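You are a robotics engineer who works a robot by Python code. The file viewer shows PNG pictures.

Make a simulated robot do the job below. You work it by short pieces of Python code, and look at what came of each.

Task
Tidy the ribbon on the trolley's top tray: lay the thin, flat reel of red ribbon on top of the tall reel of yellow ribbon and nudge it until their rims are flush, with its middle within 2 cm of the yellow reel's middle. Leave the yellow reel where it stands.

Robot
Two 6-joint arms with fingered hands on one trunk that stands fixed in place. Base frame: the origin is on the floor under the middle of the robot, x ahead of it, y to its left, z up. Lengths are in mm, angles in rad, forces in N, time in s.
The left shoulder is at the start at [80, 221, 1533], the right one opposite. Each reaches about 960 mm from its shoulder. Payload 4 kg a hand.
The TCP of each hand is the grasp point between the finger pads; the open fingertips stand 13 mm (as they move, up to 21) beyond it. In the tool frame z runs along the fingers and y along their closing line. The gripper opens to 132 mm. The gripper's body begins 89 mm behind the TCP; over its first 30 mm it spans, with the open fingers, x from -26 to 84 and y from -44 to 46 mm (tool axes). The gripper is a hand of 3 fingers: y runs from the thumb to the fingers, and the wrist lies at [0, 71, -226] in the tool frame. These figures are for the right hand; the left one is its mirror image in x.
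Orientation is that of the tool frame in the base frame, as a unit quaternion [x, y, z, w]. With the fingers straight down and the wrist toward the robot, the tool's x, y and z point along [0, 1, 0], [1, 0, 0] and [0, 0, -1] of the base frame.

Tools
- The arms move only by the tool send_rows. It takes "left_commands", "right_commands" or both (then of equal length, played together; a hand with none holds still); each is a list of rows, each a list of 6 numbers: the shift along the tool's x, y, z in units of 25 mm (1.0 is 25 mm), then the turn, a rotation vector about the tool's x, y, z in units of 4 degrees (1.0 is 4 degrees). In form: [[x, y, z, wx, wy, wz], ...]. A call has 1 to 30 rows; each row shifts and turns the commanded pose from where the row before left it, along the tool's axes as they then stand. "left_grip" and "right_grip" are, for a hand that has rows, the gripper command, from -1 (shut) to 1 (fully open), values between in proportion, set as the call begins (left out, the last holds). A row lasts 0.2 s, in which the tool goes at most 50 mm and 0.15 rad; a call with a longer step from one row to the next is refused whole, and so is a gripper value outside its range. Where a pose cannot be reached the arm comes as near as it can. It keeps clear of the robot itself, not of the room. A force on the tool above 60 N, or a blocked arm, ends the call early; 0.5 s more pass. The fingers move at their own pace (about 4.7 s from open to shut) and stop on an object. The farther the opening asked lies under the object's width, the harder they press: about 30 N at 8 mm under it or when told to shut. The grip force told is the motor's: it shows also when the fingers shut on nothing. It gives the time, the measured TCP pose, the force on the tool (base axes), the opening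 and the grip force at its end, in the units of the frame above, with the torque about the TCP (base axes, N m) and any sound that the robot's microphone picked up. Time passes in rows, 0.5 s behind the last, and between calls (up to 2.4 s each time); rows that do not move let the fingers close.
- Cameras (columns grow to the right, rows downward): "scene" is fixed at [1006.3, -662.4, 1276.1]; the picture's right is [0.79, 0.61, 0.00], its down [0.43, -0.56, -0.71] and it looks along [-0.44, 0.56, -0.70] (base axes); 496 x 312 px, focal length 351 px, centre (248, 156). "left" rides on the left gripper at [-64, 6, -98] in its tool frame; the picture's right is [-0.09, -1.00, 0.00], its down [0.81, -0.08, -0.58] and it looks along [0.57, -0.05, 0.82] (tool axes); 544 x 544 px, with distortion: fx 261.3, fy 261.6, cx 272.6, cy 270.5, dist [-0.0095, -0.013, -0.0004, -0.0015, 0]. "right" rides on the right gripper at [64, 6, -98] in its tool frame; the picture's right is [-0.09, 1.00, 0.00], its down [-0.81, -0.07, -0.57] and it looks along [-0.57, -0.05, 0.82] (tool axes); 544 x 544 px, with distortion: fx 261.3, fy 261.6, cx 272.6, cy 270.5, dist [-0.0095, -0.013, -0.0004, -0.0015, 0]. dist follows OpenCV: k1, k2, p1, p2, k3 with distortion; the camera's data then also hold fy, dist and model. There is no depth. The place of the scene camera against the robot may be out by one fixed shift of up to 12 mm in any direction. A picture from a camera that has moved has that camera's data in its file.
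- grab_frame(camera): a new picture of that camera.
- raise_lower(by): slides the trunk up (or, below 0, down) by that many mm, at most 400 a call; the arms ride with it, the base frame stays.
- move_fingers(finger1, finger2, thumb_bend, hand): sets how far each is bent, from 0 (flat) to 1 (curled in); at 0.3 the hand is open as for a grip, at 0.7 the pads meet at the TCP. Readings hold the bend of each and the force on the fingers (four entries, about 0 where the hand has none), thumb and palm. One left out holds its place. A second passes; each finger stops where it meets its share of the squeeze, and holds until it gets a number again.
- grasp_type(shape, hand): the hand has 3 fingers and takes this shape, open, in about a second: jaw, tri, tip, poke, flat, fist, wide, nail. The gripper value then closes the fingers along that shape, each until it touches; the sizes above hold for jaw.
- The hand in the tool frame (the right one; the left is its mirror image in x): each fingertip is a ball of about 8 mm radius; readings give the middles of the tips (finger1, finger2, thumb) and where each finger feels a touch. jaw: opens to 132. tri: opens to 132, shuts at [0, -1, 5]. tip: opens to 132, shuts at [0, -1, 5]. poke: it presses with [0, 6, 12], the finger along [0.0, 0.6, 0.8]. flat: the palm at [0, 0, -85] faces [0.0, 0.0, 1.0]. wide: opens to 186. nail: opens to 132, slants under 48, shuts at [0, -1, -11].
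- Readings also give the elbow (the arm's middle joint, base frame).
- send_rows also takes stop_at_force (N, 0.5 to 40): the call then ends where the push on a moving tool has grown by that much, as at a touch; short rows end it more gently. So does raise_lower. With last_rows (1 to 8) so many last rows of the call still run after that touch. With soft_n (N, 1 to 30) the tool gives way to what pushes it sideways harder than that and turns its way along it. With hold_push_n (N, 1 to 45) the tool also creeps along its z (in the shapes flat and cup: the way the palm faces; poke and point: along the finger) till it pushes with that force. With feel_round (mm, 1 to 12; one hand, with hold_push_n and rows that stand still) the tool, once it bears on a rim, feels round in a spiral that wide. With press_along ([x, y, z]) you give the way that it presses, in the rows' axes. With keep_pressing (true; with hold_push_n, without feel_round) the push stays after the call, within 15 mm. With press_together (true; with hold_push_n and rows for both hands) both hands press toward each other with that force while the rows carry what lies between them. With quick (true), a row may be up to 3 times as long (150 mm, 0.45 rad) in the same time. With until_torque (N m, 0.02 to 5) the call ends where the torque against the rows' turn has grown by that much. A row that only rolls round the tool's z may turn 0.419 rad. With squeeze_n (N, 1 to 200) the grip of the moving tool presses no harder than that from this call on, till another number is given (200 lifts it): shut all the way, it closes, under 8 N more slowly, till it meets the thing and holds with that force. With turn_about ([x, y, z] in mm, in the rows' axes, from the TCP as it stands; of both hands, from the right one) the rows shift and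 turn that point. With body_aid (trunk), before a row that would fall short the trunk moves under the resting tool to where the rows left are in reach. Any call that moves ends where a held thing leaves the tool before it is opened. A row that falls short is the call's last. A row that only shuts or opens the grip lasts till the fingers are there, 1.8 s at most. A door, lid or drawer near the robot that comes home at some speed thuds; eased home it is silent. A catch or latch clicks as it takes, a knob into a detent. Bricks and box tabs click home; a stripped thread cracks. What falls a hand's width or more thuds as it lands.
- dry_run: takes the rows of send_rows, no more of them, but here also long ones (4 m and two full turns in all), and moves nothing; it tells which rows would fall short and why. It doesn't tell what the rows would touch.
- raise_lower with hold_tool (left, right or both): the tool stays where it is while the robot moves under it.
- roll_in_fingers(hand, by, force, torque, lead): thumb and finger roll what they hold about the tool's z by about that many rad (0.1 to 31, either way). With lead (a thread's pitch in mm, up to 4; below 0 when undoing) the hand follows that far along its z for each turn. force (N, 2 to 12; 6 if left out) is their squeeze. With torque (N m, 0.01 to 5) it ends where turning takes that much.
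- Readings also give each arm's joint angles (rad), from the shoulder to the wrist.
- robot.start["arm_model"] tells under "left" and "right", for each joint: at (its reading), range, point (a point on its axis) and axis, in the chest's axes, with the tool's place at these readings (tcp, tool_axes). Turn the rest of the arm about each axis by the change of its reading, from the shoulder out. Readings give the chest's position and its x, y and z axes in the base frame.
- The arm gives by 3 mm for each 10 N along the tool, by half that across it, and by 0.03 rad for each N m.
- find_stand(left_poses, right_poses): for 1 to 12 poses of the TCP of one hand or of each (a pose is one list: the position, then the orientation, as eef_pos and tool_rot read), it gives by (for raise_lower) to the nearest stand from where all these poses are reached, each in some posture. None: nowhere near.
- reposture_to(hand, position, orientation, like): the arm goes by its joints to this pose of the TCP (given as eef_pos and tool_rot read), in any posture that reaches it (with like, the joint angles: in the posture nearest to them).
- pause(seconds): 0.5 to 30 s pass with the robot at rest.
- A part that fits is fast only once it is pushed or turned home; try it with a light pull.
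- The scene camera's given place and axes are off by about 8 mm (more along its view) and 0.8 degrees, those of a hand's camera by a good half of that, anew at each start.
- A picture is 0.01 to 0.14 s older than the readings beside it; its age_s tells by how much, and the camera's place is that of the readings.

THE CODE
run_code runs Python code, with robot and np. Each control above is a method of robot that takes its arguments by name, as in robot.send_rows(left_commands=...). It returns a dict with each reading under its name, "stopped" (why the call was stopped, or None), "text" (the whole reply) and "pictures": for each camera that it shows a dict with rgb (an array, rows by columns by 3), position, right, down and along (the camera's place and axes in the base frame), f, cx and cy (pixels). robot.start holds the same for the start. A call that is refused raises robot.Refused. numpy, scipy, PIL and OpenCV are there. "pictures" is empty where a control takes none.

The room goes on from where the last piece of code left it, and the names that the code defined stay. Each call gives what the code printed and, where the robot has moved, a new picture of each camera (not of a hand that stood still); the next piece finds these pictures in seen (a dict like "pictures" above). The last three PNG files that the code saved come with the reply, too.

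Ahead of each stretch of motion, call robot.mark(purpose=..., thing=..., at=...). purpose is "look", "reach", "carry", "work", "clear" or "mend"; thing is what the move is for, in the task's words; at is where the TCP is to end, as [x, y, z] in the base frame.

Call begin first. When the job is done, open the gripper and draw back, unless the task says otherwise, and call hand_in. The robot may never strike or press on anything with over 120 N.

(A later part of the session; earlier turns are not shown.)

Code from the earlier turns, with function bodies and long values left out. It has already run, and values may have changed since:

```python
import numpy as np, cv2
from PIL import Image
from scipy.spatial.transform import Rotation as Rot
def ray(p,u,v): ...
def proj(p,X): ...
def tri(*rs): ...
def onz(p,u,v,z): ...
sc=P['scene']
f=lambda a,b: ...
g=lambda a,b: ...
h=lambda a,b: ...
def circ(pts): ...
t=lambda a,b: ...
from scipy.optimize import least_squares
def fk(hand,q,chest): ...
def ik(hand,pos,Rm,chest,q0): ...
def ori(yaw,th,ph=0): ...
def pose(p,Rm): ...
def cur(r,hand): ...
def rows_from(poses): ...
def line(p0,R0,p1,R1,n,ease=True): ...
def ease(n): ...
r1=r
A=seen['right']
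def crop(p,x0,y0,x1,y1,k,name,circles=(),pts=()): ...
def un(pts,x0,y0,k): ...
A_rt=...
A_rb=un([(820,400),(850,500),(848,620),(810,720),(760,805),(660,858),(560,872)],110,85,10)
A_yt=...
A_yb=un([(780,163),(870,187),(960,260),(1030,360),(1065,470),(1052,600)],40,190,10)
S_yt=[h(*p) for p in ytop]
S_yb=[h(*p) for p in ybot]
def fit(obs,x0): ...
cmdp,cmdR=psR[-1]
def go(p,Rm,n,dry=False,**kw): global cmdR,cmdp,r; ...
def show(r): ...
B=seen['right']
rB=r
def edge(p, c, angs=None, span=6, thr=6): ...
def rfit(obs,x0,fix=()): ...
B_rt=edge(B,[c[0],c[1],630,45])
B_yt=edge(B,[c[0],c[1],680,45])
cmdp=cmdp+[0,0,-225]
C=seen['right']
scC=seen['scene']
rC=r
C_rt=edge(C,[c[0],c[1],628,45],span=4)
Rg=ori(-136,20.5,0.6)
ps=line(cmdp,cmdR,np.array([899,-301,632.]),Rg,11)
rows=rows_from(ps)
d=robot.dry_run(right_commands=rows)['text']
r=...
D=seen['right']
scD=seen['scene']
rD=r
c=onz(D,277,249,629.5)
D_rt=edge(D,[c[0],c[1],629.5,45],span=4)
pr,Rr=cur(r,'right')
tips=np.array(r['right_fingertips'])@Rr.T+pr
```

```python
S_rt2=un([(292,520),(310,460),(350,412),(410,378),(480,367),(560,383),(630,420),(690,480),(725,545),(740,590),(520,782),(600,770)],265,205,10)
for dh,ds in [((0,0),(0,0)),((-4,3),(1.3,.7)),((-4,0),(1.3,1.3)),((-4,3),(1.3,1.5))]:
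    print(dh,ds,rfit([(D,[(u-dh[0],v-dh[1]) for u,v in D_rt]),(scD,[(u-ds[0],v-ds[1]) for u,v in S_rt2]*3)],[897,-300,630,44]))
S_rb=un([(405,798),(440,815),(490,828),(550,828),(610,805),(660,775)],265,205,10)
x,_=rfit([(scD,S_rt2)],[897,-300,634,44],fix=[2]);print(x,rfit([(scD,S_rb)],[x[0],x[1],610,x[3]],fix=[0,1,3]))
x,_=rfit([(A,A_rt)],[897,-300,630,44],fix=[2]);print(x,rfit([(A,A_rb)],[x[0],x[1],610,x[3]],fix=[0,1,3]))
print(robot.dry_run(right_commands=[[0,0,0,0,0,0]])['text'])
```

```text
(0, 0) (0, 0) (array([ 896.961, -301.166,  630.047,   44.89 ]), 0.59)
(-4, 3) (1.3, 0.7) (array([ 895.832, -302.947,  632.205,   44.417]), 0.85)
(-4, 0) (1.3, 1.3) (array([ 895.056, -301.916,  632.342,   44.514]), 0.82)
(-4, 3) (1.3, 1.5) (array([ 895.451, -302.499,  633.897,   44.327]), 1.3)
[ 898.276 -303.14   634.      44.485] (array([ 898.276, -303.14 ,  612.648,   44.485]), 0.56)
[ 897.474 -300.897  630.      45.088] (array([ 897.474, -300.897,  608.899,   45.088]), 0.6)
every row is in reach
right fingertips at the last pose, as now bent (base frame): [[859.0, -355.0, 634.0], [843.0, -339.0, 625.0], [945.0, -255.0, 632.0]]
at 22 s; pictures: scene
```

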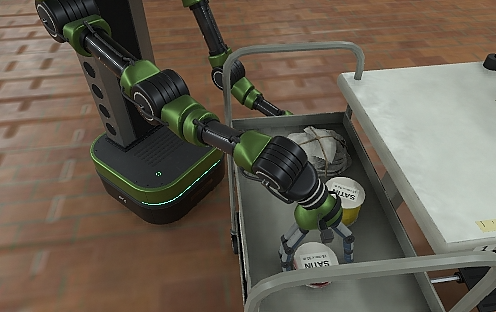

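```python
pr,Rr=cur(r,'right')
Rn=Rr@Rot.from_rotvec([np.radians(-0.7),0,0]).as_matrix()
rows=rows_from(line(pr,Rr,pr+[-1,-0.8,-3.2],Rn,4,False))+[[0]*6]*3
robot.mark(purpose="reach",thing="reel of red ribbon",at=(pr+[-1,-0.8,-3.2]).tolist())
r=robot.send_rows(right_commands=rows,stop_at_force=6)
show(r)
pr,Rr=cur(r,'right');tips=np.array(r['right_fingertips'])@Rr.T+pr;print(tips)
```

```text
stopped None
time_s: 24.1
right_eef_pos: [897.1, -300.7, 632.7]
right_tool_rot: [0.905, -0.386, 0.162, 0.071]
right_contact_force: [0.3, 0.2, 2.0]
right_mean force: [0.68, 0.13, 2.23]
right_torque: [-0.09, 0.11, -0.01]
right_gripper_width: 113.4
right_grasp_force: 0.1
right_shape: jaw
right_bend: [0.36, 0.35, 0.36]
right_finger forces: [0.0, 2.1, 0.1, 0.0, 0.0, 0.0]
right_fingertips: [[12.1, 64.3, 4.9], [-11.7, 65.3, 4.8], [0.3, -65.0, 3.7]]
right_touch: [-, [-15.5, 69.6, 13.0], -]
right_joint angles: [0.099, 1.258, 0.0, 0.478, 0.37, -1.054, 2.075]
right_elbow: [450.0, -259.4, 827.3]
right joints allow a turn about the tool's z of: [0.698, 0.0]
trunk travel left (down, up): [-160.0, 680.0]
chest position: [3.6, -0.7, 906.1]
chest axes: [[1.0, 0.0, -0.0033], [0.0, 1.0, 0.0], [0.0033, 0.0, 1.0]]
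[[ 859.69  -354.602  632.543]
 [ 843.491 -339.176  624.351]
 [ 945.118 -256.88   629.112]]
at 24 s; pictures: scene
```

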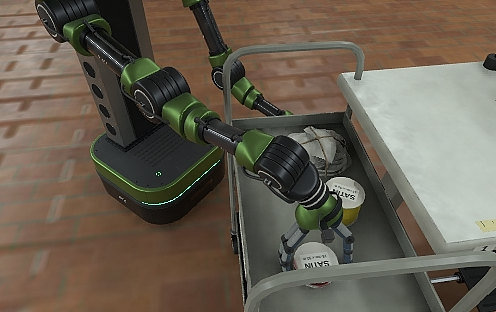

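```python
rows=rows_from([(pr,Rr),(pr+[0,0,1.0],Rr)])+[[0]*6]*6
robot.mark(purpose="reach",thing="reel of red ribbon",at=(pr+[0,0,1]).tolist())
r=robot.send_rows(right_commands=rows,right_grip=-1,squeeze_n=12)
show(r)
pr,Rr=cur(r,'right');tips=np.array(r['right_fingertips'])@Rr.T+pr;print(tips)
E=robot.grab_frame(camera='right')['pictures']['right'];rE=r
crop(E,90,130,470,370,4,'a.png')
```

```text
stopped None
time_s: 27.1
right_eef_pos: [896.4, -300.9, 632.8]
right_tool_rot: [0.905, -0.386, 0.162, 0.07]
right_contact_force: [0.1, -0.5, 1.5]
right_mean force: [0.0, 0.01, 1.38]
right_torque: [-0.09, 0.1, 0.01]
right_gripper_width: 81.9
right_grasp_force: 12.2
right_shape: jaw
right_bend: [0.44, 0.44, 0.47]
right_finger forces: [6.4, 7.6, 0.1, 0.0, 12.2, 0.1]
right_fingertips: [[11.6, 50.5, 5.3], [-12.6, 50.6, 5.5], [0.1, -49.9, 4.4]]
right_touch: [[9.6, 45.1, 4.8], [-11.7, 45.7, 7.4], [1.1, -43.6, 4.1]]
right_joint angles: [0.101, 1.251, 0.0, 0.496, 0.368, -1.063, 2.079]
right_elbow: [446.3, -258.5, 822.3]
right joints allow a turn about the tool's z of: [0.698, 0.0]
trunk travel left (down, up): [-160.0, 680.0]
chest position: [3.6, -0.8, 906.1]
chest axes: [[1.0, 0.0, -0.0034], [0.0, 1.0, 0.0001], [0.0034, -0.0001, 1.0]]
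[[ 868.742 -345.027  631.945]
 [ 853.006 -328.774  623.347]
 [ 933.543 -267.548  628.627]]
at 27 s; pictures: scene, right, a.png
```

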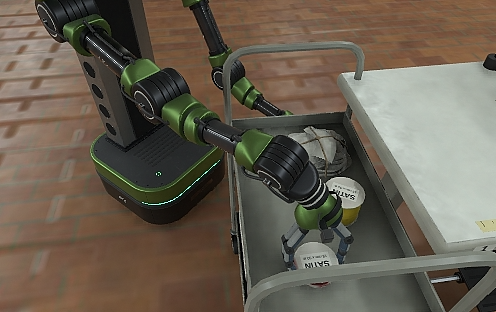

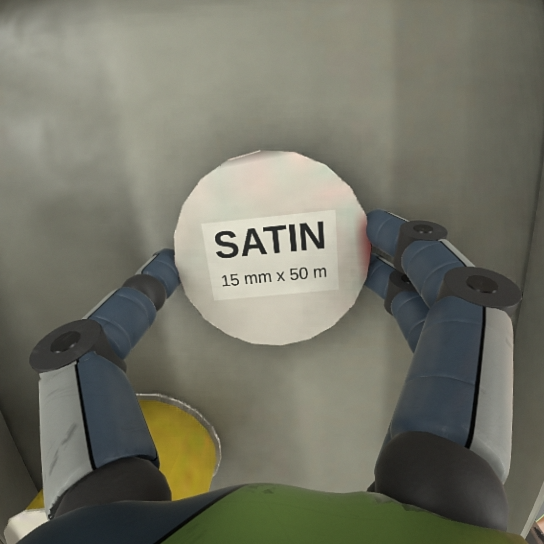

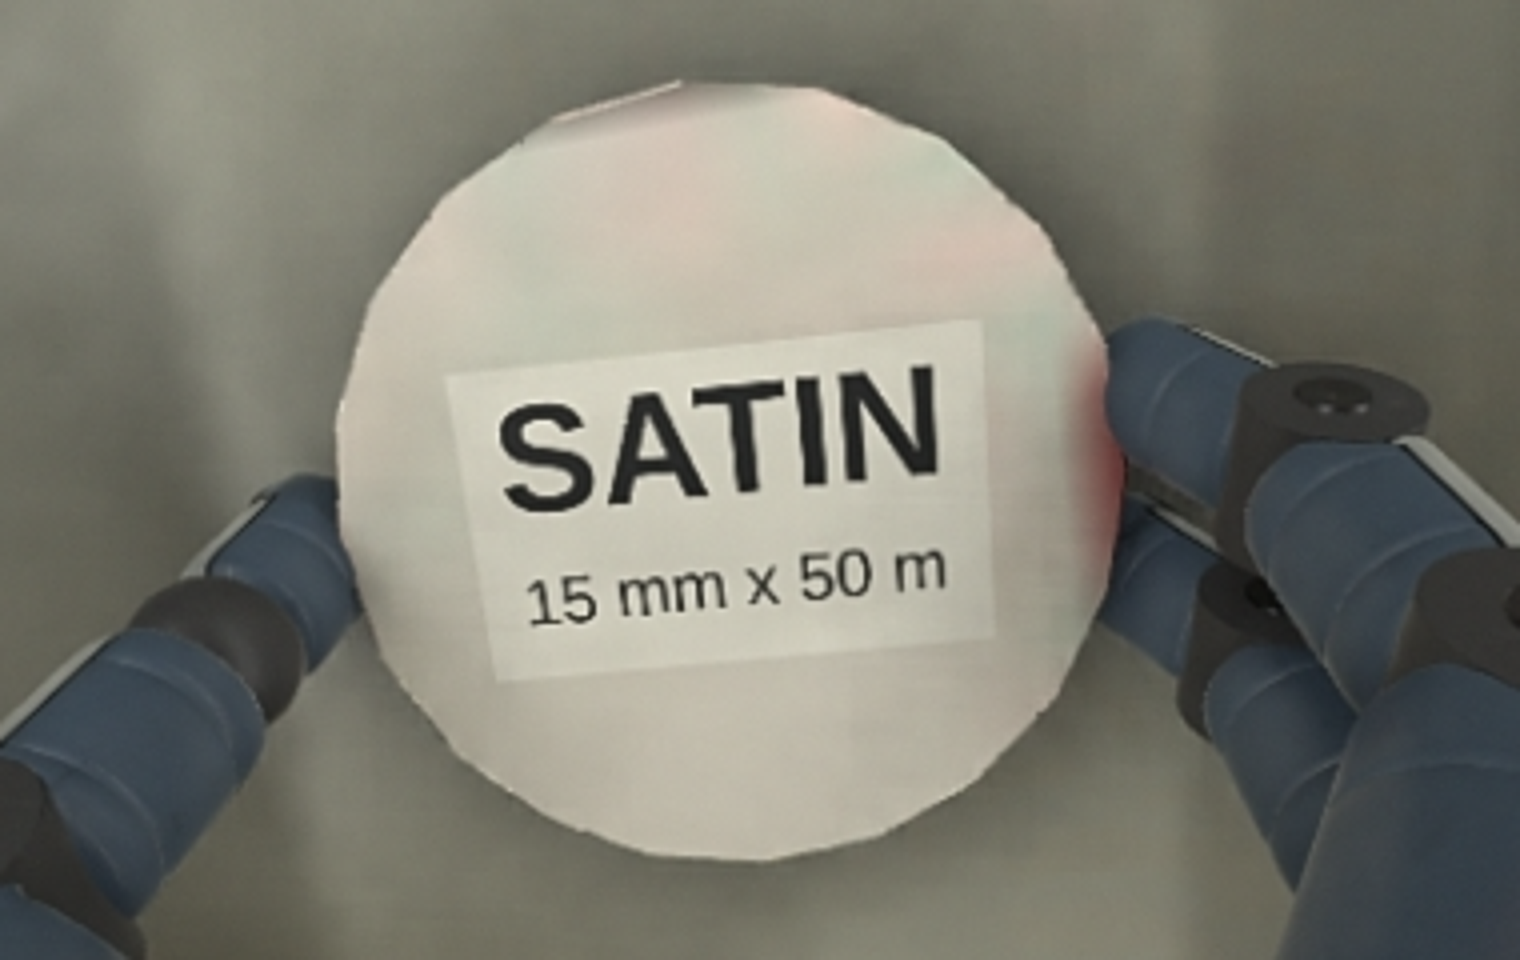

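```python
E_rt=un([(336,430),(368,305),(440,200),(552,120),(682,81),(822,90),(943,138),(1042,228),(1100,330),(1122,520),(1060,690),(980,778),(885,833),(765,861),(650,853),(520,800),(450,745),(380,660),(343,540)],90,130,4)
C_yb=un([(115,265),(215,188),(345,152),(520,152),(660,192),(780,270),(890,385),(958,530),(965,660),(930,780)],110,335,9)
C_yt=un([(335,828),(400,862),(465,900),(540,985)],110,335,9)+un([(320,1270),(352,1345),(358,1410)],100,140,4)
B_yb=un([(250,745),(310,715),(370,706),(440,722),(500,760),(540,810),(560,880),(550,945)],170,180,7)
views={'A':(A,r1),'B':(B,rB),'C':(C,rC),'D':(D,rD),'E':(E,rE)}
def corr(p,rd,x):
    Rt=cur(rd,'right')[1];dR=Rot.from_rotvec(Rt@x[3:6]).as_matrix();q=dict(p)
    q['position']=p['position']+Rt@x[:3]
    for k in ['right','down','along']: q[k]=dR@p[k]
    return q
obs=[('A',A_rt,0),('B',B_rt,0),('C',C_rt,0),('D',D_rt,0),('E',E_rt,1),('A',A_rb,2),('A',A_yt,3),('B',B_yt,3),('C',C_yt,3),('A',A_yb,4),('B',B_yb,4),('C',C_yb,4)]
def norm_pts(p,pts):
    K=np.array([[p['f'],0,p['cx']],[0,p['fy'],p['cy']],[0,0,1]])
    n=cv2.undistortPoints(np.array(pts,float)[:,None],K,np.array(p['dist']))[:,0];return np.c_[n,np.ones(len(n))]
NP=[norm_pts(views[v][0],pts) for v,pts,_ in obs]
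pE,RE=cur(rE,'right')
def res(x):
    cs=[(x[6],x[7],x[8],x[9]),(x[10],x[11],x[8],x[9]),(x[6],x[7],x[16],x[9]),(x[12],x[13],x[14],x[15]),(x[12],x[13],x[16],x[15])]
    out=[]
    for (v,pts,i),n in zip(obs,NP):
        j='ABCDE'.index(v);q=corr(*views[v],x[:6]+x[17+6*j:23+6*j]);c=cs[i]
        Dd=n@np.array([q['right'],q['down'],q['along']]);X=q['position']+Dd*((c[2]-q['position'][2])/Dd[:,2])[:,None]
        out+=list((np.linalg.norm(X[:,:2]-c[:2],axis=1)-c[3])/0.5*min(1,np.sqrt(15/len(n))))
    out+=list(x[:3]/3)+list(x[3:6]/.005)+[(x[16]-616)/1]
    out+=[(np.array([x[10]-pE[0],x[11]-pE[1],0])@RE[:,1]-0.9)/.6]
    out+=list((x[17:].reshape(-1,6)/[.5,.5,.5,.002,.002,.002]).ravel())
    return np.array(out)
s=least_squares(res,np.r_[np.zeros(6),897,-301,635,44.7,897,-301,873,-145,684,44.7,615,np.zeros(30)],x_scale='jac')
X=s.x;print(X[:17],np.std(s.fun))
redT=RE.T@(np.array([X[10],X[11],615.])-pE);print('red bottom centre in tool',redT)
yel=X[12:15]
Rp=Rot.from_rotvec([0,0,np.radians(38)]).as_matrix()@RE
pP=yel-Rp@redT;print('place',pP)
from scipy.interpolate import CubicSpline
hov=pP+[0,0,14]
def bez(P,s):
    P=[np.array(p,float) for p in P]
    while len(P)>1: P=[a*(1-s)+b*s for a,b in zip(P[:-1],P[1:])]
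    return P[0]
ctrl=[pE,pE+[0,0,110],pE+[-10,5,130],hov+[-12,-12,45],hov]
n=18;ps=[]
for k in ease(n):
    u=np.clip((k-.1)/.75,0,1);u=3*u*u-2*u**3
    ps.append((bez(ctrl,k),Rot.from_rotvec([0,0,np.radians(38)*u]).as_matrix()@RE))
q=r['right_joint angles']
for p,Rm in ps:
    q,e=ik('right',p,Rm,np.array(r['chest position']),q)
    th=p+Rm@[0,-52,4]
    print(p.round(),'gap to yellow xy',(np.linalg.norm((p-yel)[:2])-90).round(),'z',(p[2]-pP[2]).round(),'thumb-table',((829-th[0]-th[1])/2**.5-12).round(),round(e,1),q[3].round(2))
rows=rows_from(ps);print(robot.dry_run(right_commands=rows)['text'])
```

```text
[   3.267    0.324   -5.112   -0.003    0.003   -0.005  897.626 -303.381
  636.656   44.722  897.833 -303.675  873.184 -145.963  683.576   45.011
  615.414] 0.4787763240498638
red bottom centre in tool [-3.379  0.856 17.733]
place [ 870.346 -144.659  701.376]
[ 896. -301.  633.] gap to yellow xy 67.0 z -69.0 thumb-table 101.0 0.0 0.38
[ 896. -301.  646.] gap to yellow xy 67.0 z -55.0 thumb-table 101.0 0.0 0.42
[ 896. -301.  662.] gap to yellow xy 66.0 z -39.0 thumb-table 101.0 0.0 0.45
[ 895. -300.  678.] gap to yellow xy 65.0 z -23.0 thumb-table 101.0 0.0 0.47
[ 894. -298.  694.] gap to yellow xy 63.0 z -7.0 thumb-table 100.0 0.0 0.5
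[ 893. -294.  709.] gap to yellow xy 59.0 z 8.0 thumb-table 99.0 0.0 0.53
[ 891. -288.  722.] gap to yellow xy 53.0 z 21.0 thumb-table 96.0 0.0 0.56
[ 888. -279.  733.] gap to yellow xy 44.0 z 31.0 thumb-table 92.0 0.0 0.58
[ 885. -267.  741.] gap to yellow xy 32.0 z 39.0 thumb-table 87.0 0.0 0.61
[ 882. -253.  746.] gap to yellow xy 18.0 z 45.0 thumb-table 80.0 0.0 0.62
[ 878. -237.  749.] gap to yellow xy 1.0 z 48.0 thumb-table 73.0 0.0 0.64
[ 875. -219.  749.] gap to yellow xy -17.0 z 48.0 thumb-table 65.0 0.0 0.64
[ 872. -202.  748.] gap to yellow xy -34.0 z 46.0 thumb-table 56.0 0.0 0.65
[ 869. -185.  744.] gap to yellow xy -51.0 z 43.0 thumb-table 47.0 0.0 0.66
[ 868. -171.  739.] gap to yellow xy -64.0 z 38.0 thumb-table 39.0 0.0 0.67
[ 868. -160.  733.] gap to yellow xy -75.0 z 32.0 thumb-table 31.0 0.0 0.68
[ 868. -152.  727.] gap to yellow xy -82.0 z 26.0 thumb-table 25.0 0.0 0.68
[ 869. -147.  721.] gap to yellow xy -86.0 z 20.0 thumb-table 21.0 0.0 0.66
[ 870. -145.  715.] gap to yellow xy -87.0 z 14.0 thumb-table 19.0 0.0 0.65
every row is in reach
right fingertips at the last pose, as now bent (base frame): [[875.0, -197.0, 715.0], [853.0, -193.0, 706.0], [878.0, -96.0, 711.0]]
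at 27 s; pictures: scene
```

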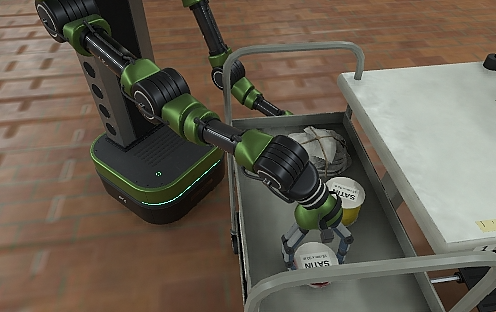

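```python
robot.mark(purpose="carry",thing="reel of red ribbon",at=hov.tolist())
r=robot.send_rows(right_commands=rows)
show(r);rF=r
F=r['pictures']['right'];scF=r['pictures']['scene']
crop(F,90,130,470,370,4,'a.png',pts=E_rt)
crop(scF,300,140,390,235,11,'b.png',pts=S_yt+S_yb)
```

```text
stopped None
time_s: 31.2
right_eef_pos: [868.8, -144.6, 714.8]
right_tool_rot: [0.982, -0.069, 0.177, 0.013]
right_contact_force: [0.8, 1.0, 0.0]
right_torque: [-0.02, 0.0, -0.01]
right_gripper_width: 81.9
right_grasp_force: 12.5
right_shape: jaw
right_bend: [0.44, 0.44, 0.47]
right_finger forces: [6.3, 6.0, 0.0, 0.0, 12.1, 0.0]
right_fingertips: [[11.6, 50.5, 5.3], [-12.6, 50.6, 5.5], [0.1, -49.9, 4.4]]
right_touch: [[9.2, 45.1, 5.2], [-10.6, 45.5, 5.3], [1.3, -43.3, 3.7]]
right_joint angles: [-0.024, 1.262, 0.0, 0.717, 0.63, -1.515, 1.723]
right_elbow: [449.2, -212.1, 828.2]
right joints allow a turn about the tool's z of: [1.222, -0.175]
trunk travel left (down, up): [-160.0, 680.0]
chest position: [3.9, -0.6, 906.1]
chest axes: [[1.0, 0.0, -0.0037], [0.0, 1.0, -0.0001], [0.0037, 0.0001, 1.0]]
Traceback (most recent call last):
  File "code22", line 4, in <module>
    F=r['pictures']['right'];scF=r['pictures']['scene']
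      ~~~~~~~~~~~~~^^^^^^^^^
KeyError: 'right'
at 31 s; pictures: scene, right
```

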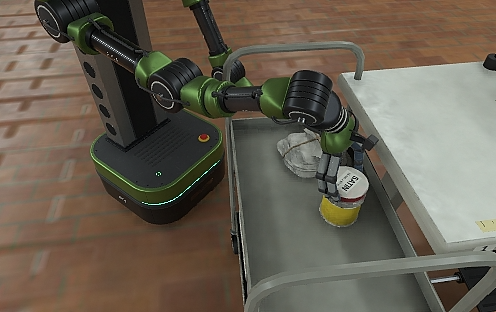

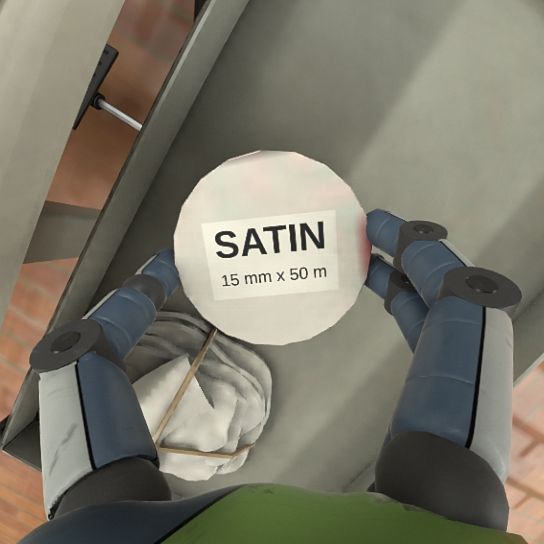

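```python
F=seen['right'];scF=seen['scene']
def avg(cam,n=6):
    ps_=[robot.grab_frame(camera=cam)['pictures'][cam] for _ in range(n)]
    q=dict(ps_[-1]);q['rgb']=np.mean([p['rgb'] for p in ps_],0).round().astype(np.uint8);return q
pF,RF=cur(rF,'right');rb=pF+RF@redT;print('red bottom',rb,'yellow top',yel,'normal',RF@RE.T@[0,0,1])
ys,_=rfit([(sc,S_yt)],[872,-145,yel[2],45],fix=[2]);print(ys)
off=np.r_[ys[:2]-yel[:2],0]
crop(scF,305,150,385,235,12,'a.png')
crop(scF,305,150,385,235,12,'b.png',circles=[tuple(ys),(*(rb+off+[0,0,21.2]),44.7)])
```

```text
red bottom [ 871.674 -145.891  697.005] yellow top [ 873.184 -145.963  683.576] normal [-0.002 -0.     1.   ]
[ 872.852 -148.751  683.576   44.39 ]
at 31 s; pictures: a.png, b.png
```

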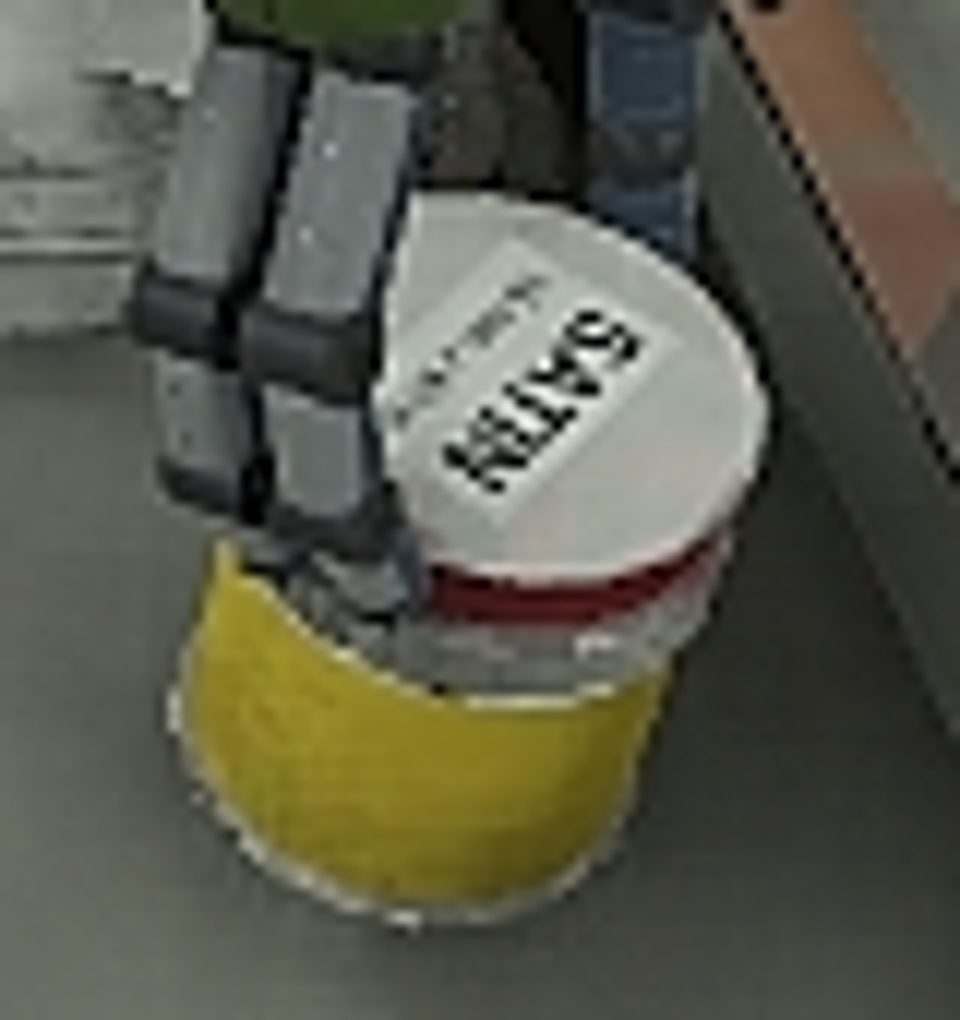

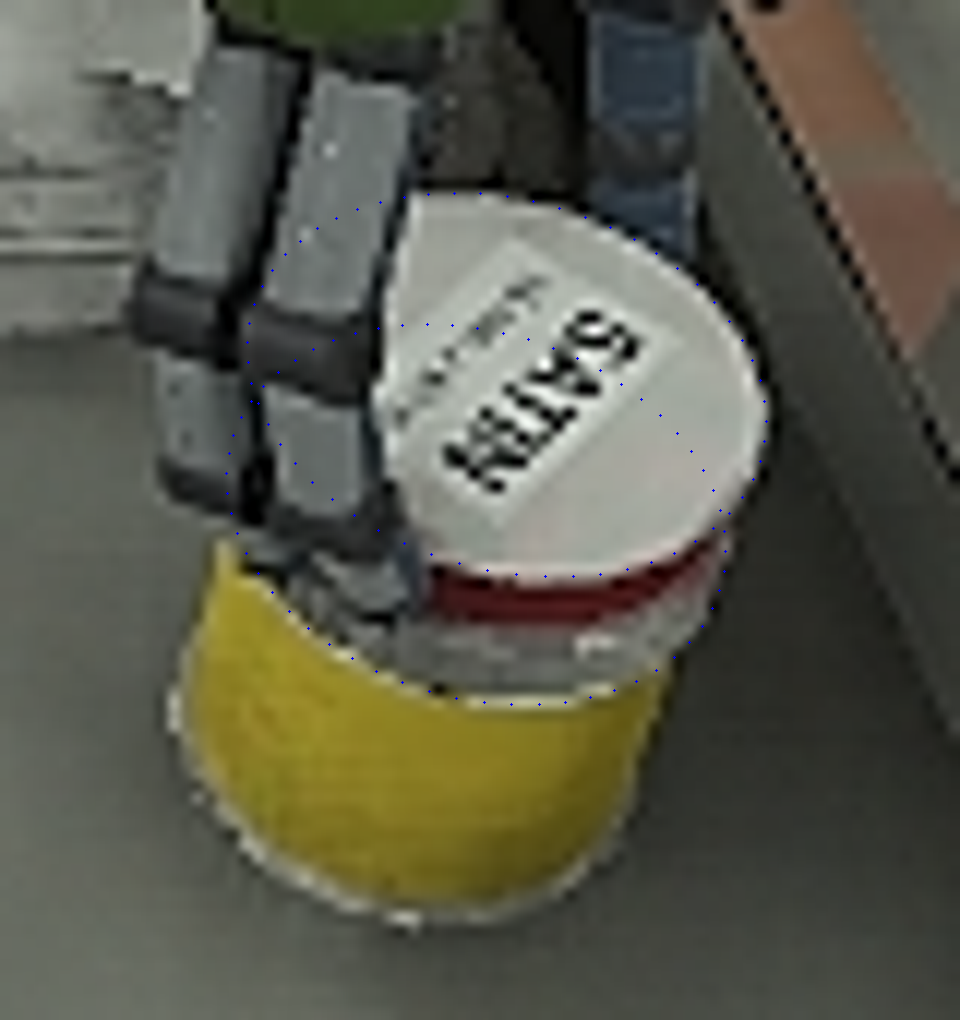

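```python
ps=[(pF,RF)]
for dz in [3,3,2.5,1.5]+[1]*8: ps.append((ps[-1][0]+[0,0,-dz],RF))
robot.mark(purpose="carry",thing="reel of red ribbon",at=[float(pF[0]),float(pF[1]),float(pP[2])])
r=robot.send_rows(right_commands=rows_from(ps),stop_at_force=2.5)
show(r);rG=r
pG,RG=cur(r,'right');print('red bottom',pG+RG@redT,RG@RE.T@[0,0,1])
scG=robot.grab_frame(camera='scene')['pictures']['scene']
crop(scG,305,150,385,235,12,'a.png')
crop(scG,305,150,385,235,12,'b.png',circles=[tuple(ys),(ys[0],ys[1],ys[2]+21.2,44.5)])
```

```text
stopped stopped in row 10 (right hand): the force on the tool changed by as much as was asked; the commanded pose now lies on the row's line, as far along as the tool got
time_s: 33.7
right_eef_pos: [867.8, -143.8, 703.2]
right_tool_rot: [0.982, -0.069, 0.177, 0.014]
right_contact_force: [0.3, -0.5, 0.8]
right_torque: [-0.07, -0.01, 0.01]
right_gripper_width: 81.5
right_grasp_force: 12.6
right_shape: jaw
right_bend: [0.44, 0.44, 0.47]
right_finger forces: [6.9, 6.0, 0.1, 0.1, 12.1, 0.0]
right_fingertips: [[11.6, 50.5, 5.3], [-12.6, 50.6, 5.5], [0.1, -49.9, 4.4]]
right_touch: [[9.9, 44.9, 4.9], [-11.3, 45.1, 5.8], [1.1, -42.8, 4.1]]
right_joint angles: [-0.026, 1.241, 0.0, 0.723, 0.628, -1.503, 1.714]
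right_elbow: [446.9, -209.4, 820.6]
right joints allow a turn about the tool's z of: [1.222, -0.175]
trunk travel left (down, up): [-160.0, 680.0]
chest position: [3.7, -0.6, 906.1]
chest axes: [[1.0, 0.0, -0.0035], [0.0, 1.0, -0.0001], [0.0035, 0.0001, 1.0]]
stopped in row 10 (right hand): the force on the tool changed by as much as was asked; the commanded pose now lies on the row's line, as far along as the tool got
red bottom [ 870.671 -145.127  685.407] [-0.002  0.002  1.   ]
at 34 s; pictures: scene, right, a.png, b.png
```

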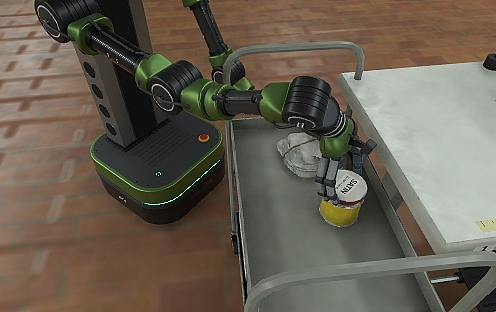

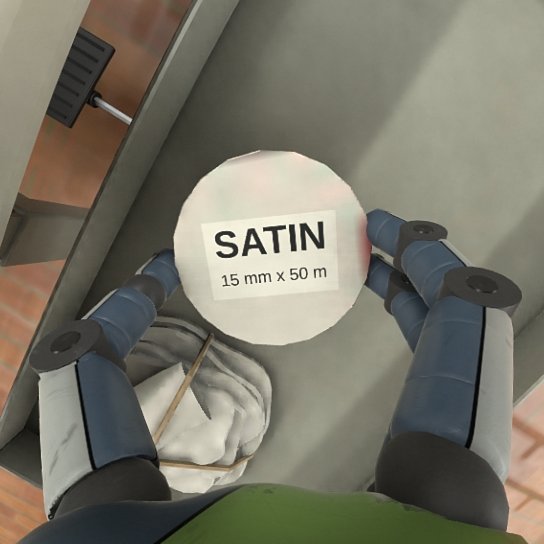

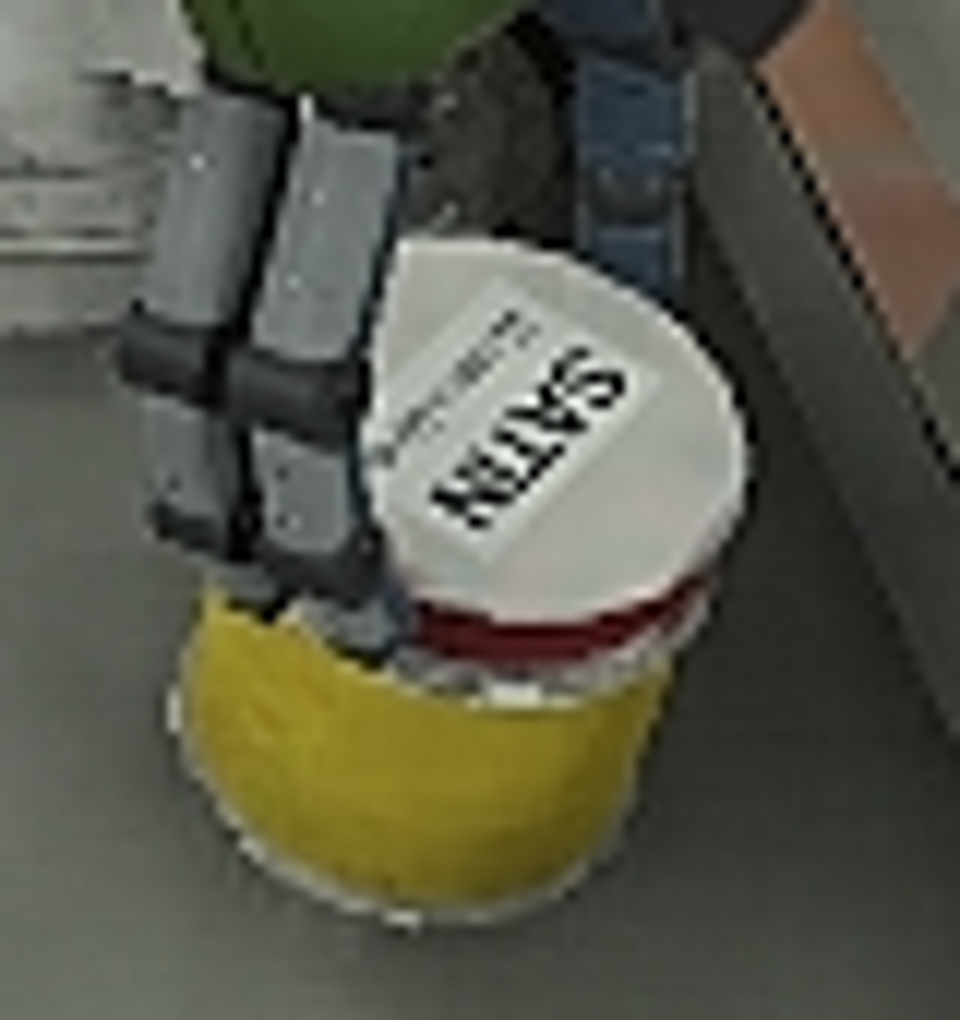

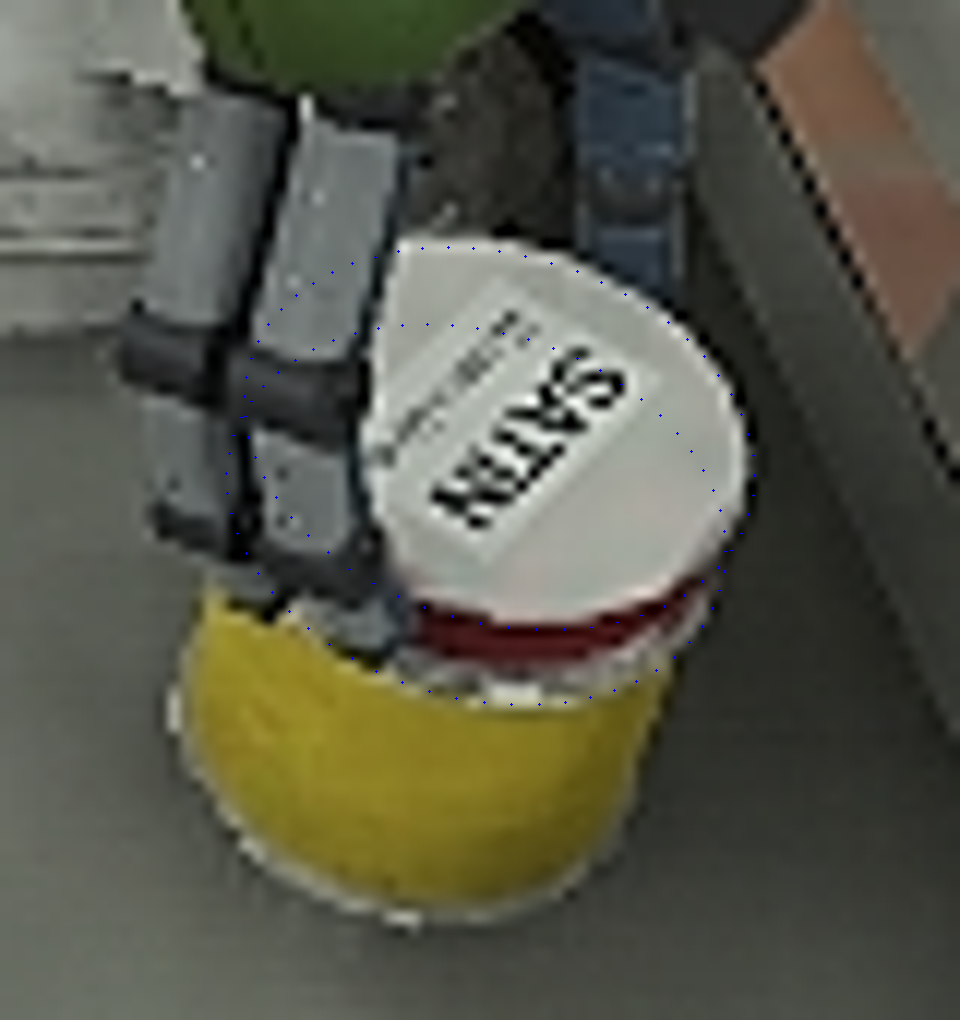

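```python
tgt=pG+[2.0,-0.6,0]
robot.mark(purpose="work",thing="reel of red ribbon",at=tgt.tolist())
r=robot.send_rows(right_commands=rows_from(line(pG,RG,tgt,RG,3,False)))
show(r)
pH,RH=cur(r,'right');print('red bottom',pH+RH@redT)
scH=robot.grab_frame(camera='scene')['pictures']['scene']
crop(scH,305,150,385,235,12,'b.png',circles=[tuple(ys),(ys[0],ys[1],ys[2]+21.2,44.5)])
```

```text
stopped None
time_s: 34.4
right_eef_pos: [870.2, -144.9, 703.6]
right_tool_rot: [0.982, -0.07, 0.177, 0.014]
right_contact_force: [-1.0, 0.0, 0.7]
right_torque: [-0.06, 0.03, -0.04]
right_gripper_width: 81.5
right_grasp_force: 11.9
right_shape: jaw
right_bend: [0.44, 0.44, 0.47]
right_finger forces: [6.4, 5.9, 0.1, 0.0, 12.4, 0.1]
right_fingertips: [[11.6, 50.5, 5.3], [-12.6, 50.6, 5.5], [0.1, -49.9, 4.4]]
right_touch: [[9.9, 45.2, 4.7], [-10.6, 45.0, 4.8], [1.9, -43.2, 3.2]]
right_joint angles: [-0.026, 1.253, 0.0, 0.7, 0.628, -1.492, 1.707]
right_elbow: [448.3, -210.7, 825.8]
right joints allow a turn about the tool's z of: [1.222, -0.175]
trunk travel left (down, up): [-160.0, 680.0]
chest position: [3.5, -0.5, 906.1]
chest axes: [[1.0, 0.0001, -0.0033], [-0.0001, 1.0, -0.0002], [0.0033, 0.0002, 1.0]]
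red bottom [ 873.069 -146.226  685.807]
at 34 s; pictures: scene, b.png
```

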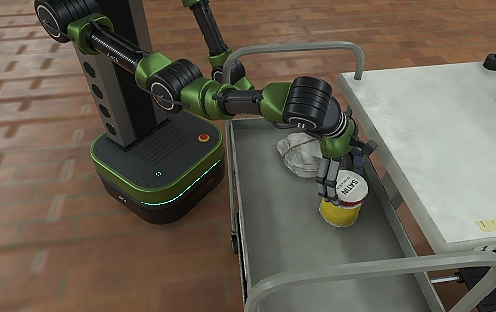

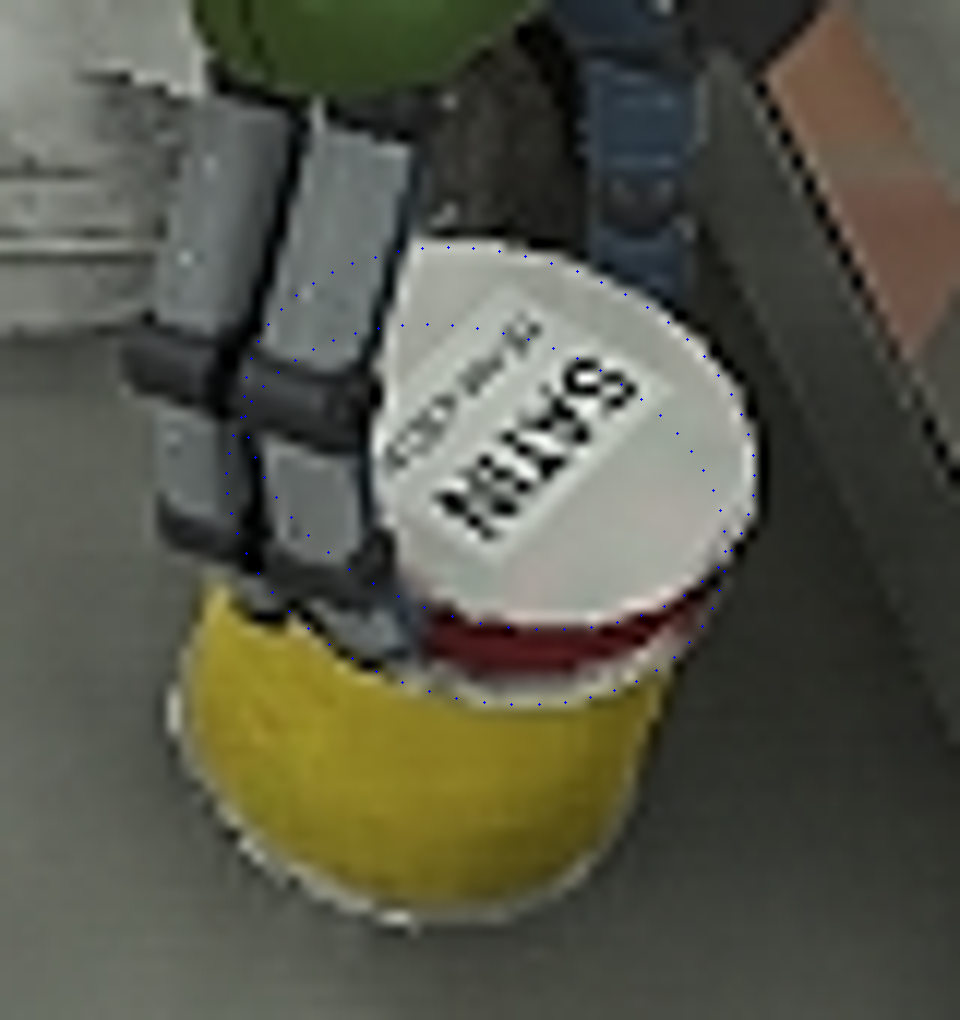

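```python
end=np.array([790,-215,805.])
ctrl=[pH,pH+[-8,0,55],pH+[-25,-15,90],end]
ks=ease(11)
ps=[(bez(ctrl,k),Rot.from_rotvec([0,0,-np.radians(15)*max(0,(k-.35)/.65)]).as_matrix()@RH) for k in ks]
for p,Rm in ps:
    th=p+Rm@[0,-61,4];print((p-pH).round(),((829-th[0]-th[1])/2**.5-12).round())
rows=rows_from(ps)
d=robot.dry_run(right_commands=rows)['text'];print(d)
if 'every row' in d:
    robot.mark(purpose="clear",thing="reel of red ribbon",at=end.tolist())
    r=robot.send_rows(right_commands=[[0]*6],right_grip=0.6)
    print(r['stopped'],r['right_gripper_width'],r['right_finger forces'],r['right_fingertips'])
    if r['right_gripper_width']>100 and max(r['right_finger forces'])<1:
        r=robot.send_rows(right_commands=rows);show(r)
```

```text
[0. 0. 0.] 12.0
[-1. -0.  9.] 13.0
[-4. -1. 21.] 15.0
[-7. -3. 34.] 19.0
[-12.  -6.  48.] 24.0
[-18. -11.  61.] 31.0
[-27. -18.  73.] 41.0
[-37. -28.  82.] 53.0
[-48. -38.  90.] 68.0
[-60. -50.  96.] 83.0
[-71. -61.  99.] 98.0
[-80. -70. 101.] 110.0
every row is in reach
right fingertips at the last pose, as now bent (base frame): [[783.0, -267.0, 803.0], [762.0, -258.0, 795.0], [811.0, -171.0, 800.0]]
None 105.4 [0.0, 0.0, 0.1, 0.0, 0.0, 0.0] [[12.1, 60.2, 5.6], [-12.8, 61.2, 5.3], [-0.3, -62.4, 4.5]]
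stopped None
time_s: 39.0
right_eef_pos: [790.9, -215.3, 802.1]
right_tool_rot: [0.964, -0.198, 0.176, 0.036]
right_contact_force: [0.2, -0.1, -0.5]
right_torque: [-0.02, 0.0, 0.0]
right_gripper_width: 105.5
right_grasp_force: 0.1
right_shape: jaw
right_bend: [0.38, 0.38, 0.39]
right_finger forces: [0.0, 0.1, 0.1, 0.1, 0.1, 0.0]
right_fingertips: [[12.1, 60.2, 5.6], [-12.8, 61.2, 5.3], [-0.3, -62.4, 4.5]]
right_joint angles: [0.047, 1.129, 0.0, 1.302, 0.55, -1.803, 2.101]
right_elbow: [431.8, -237.9, 782.2]
right joints allow a turn about the tool's z of: [1.047, -0.349]
trunk travel left (down, up): [-160.0, 680.0]
chest position: [3.6, -0.7, 906.1]
chest axes: [[1.0, 0.0, -0.0034], [0.0, 1.0, 0.0], [0.0034, 0.0, 1.0]]
at 39 s; pictures: scene, right
```

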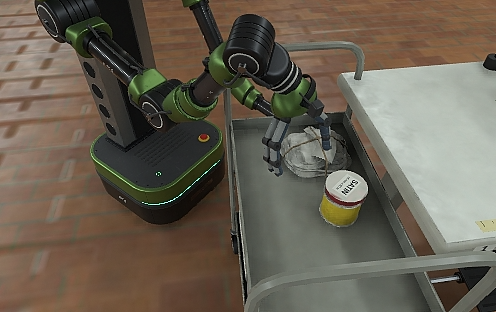

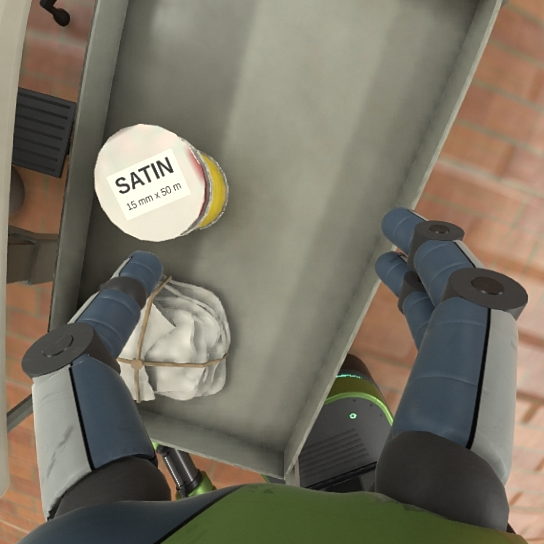

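```python
Z=corr(seen['right'],r,X[:6]);scZ=seen['scene']
zt=706
e=edge(Z,[yel[0],yel[1],zt,44.7],span=4);x,_=rfit([(Z,e)],[*yel[:2],zt,44.7],fix=[2]);print('hand cam',x,x[:2]-yel[:2])
e2=edge(scZ,[ys[0],ys[1],zt,44.7],span=4);x2,_=rfit([(scZ,e2)],[*ys[:2],zt,44.7],fix=[2]);print('scene',x2,x2[:2]-ys[:2])
crop(Z,85,110,245,260,6,'a.png',circles=[(*yel[:2],615.4,45),(*yel[:2],zt,45)])
Image.fromarray(np.hstack([sc['rgb'][110:240,270:390],scZ['rgb'][110:240,270:390]])).resize((240*6,130*6),Image.BICUBIC).save('b.png')
```

```text
hand cam [ 874.314 -144.856  706.      44.956] [1.13  1.107]
scene [ 873.13  -148.862  706.      44.786] [ 0.278 -0.111]
at 39 s; pictures: a.png, b.png
```

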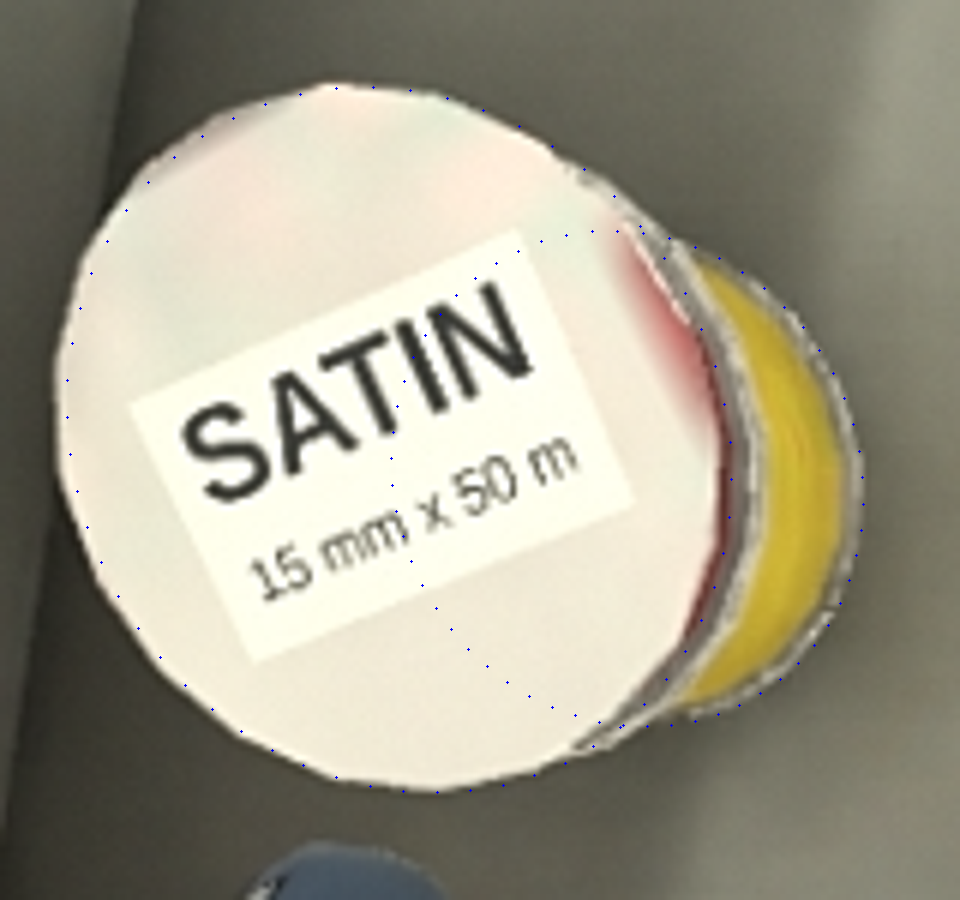

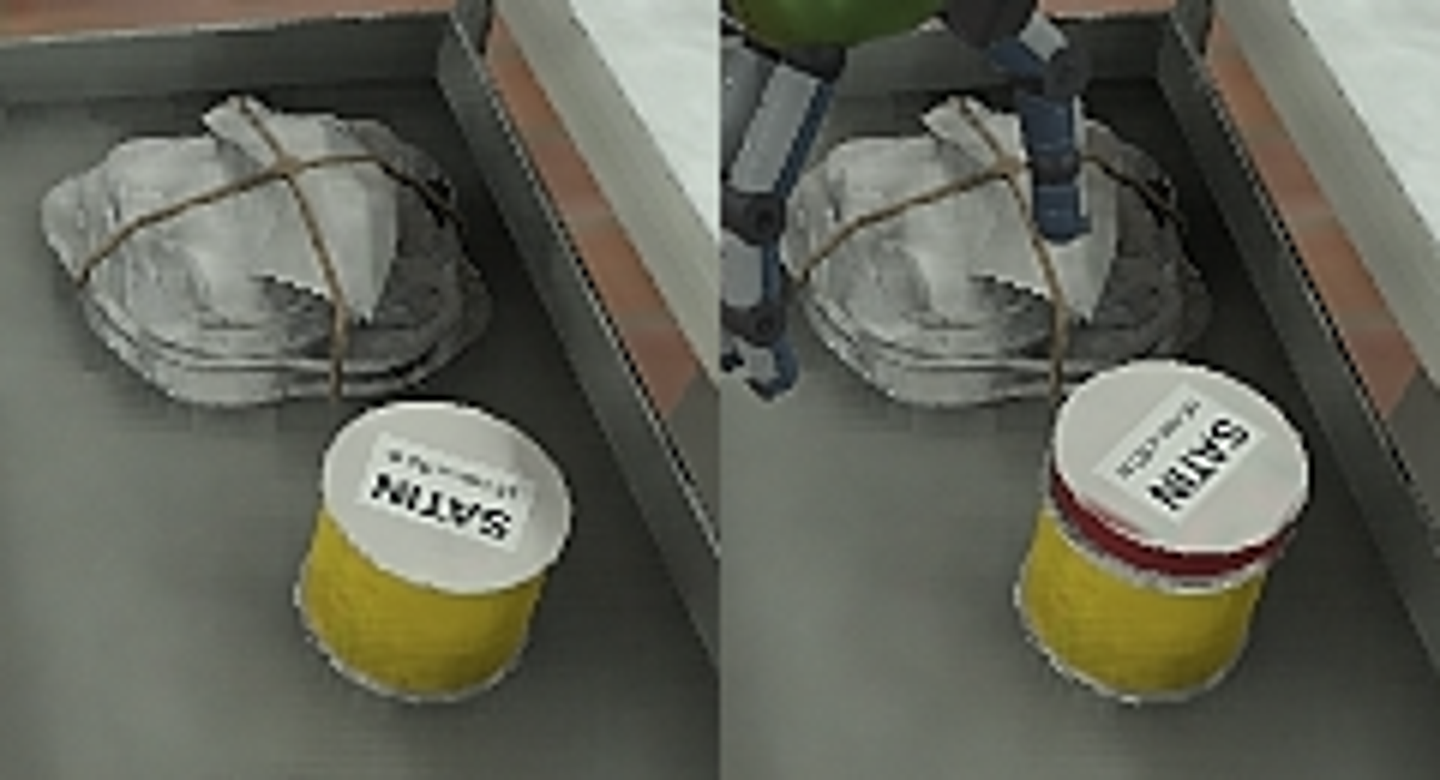

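Request:
hand_in()

```text
Handed in.
```

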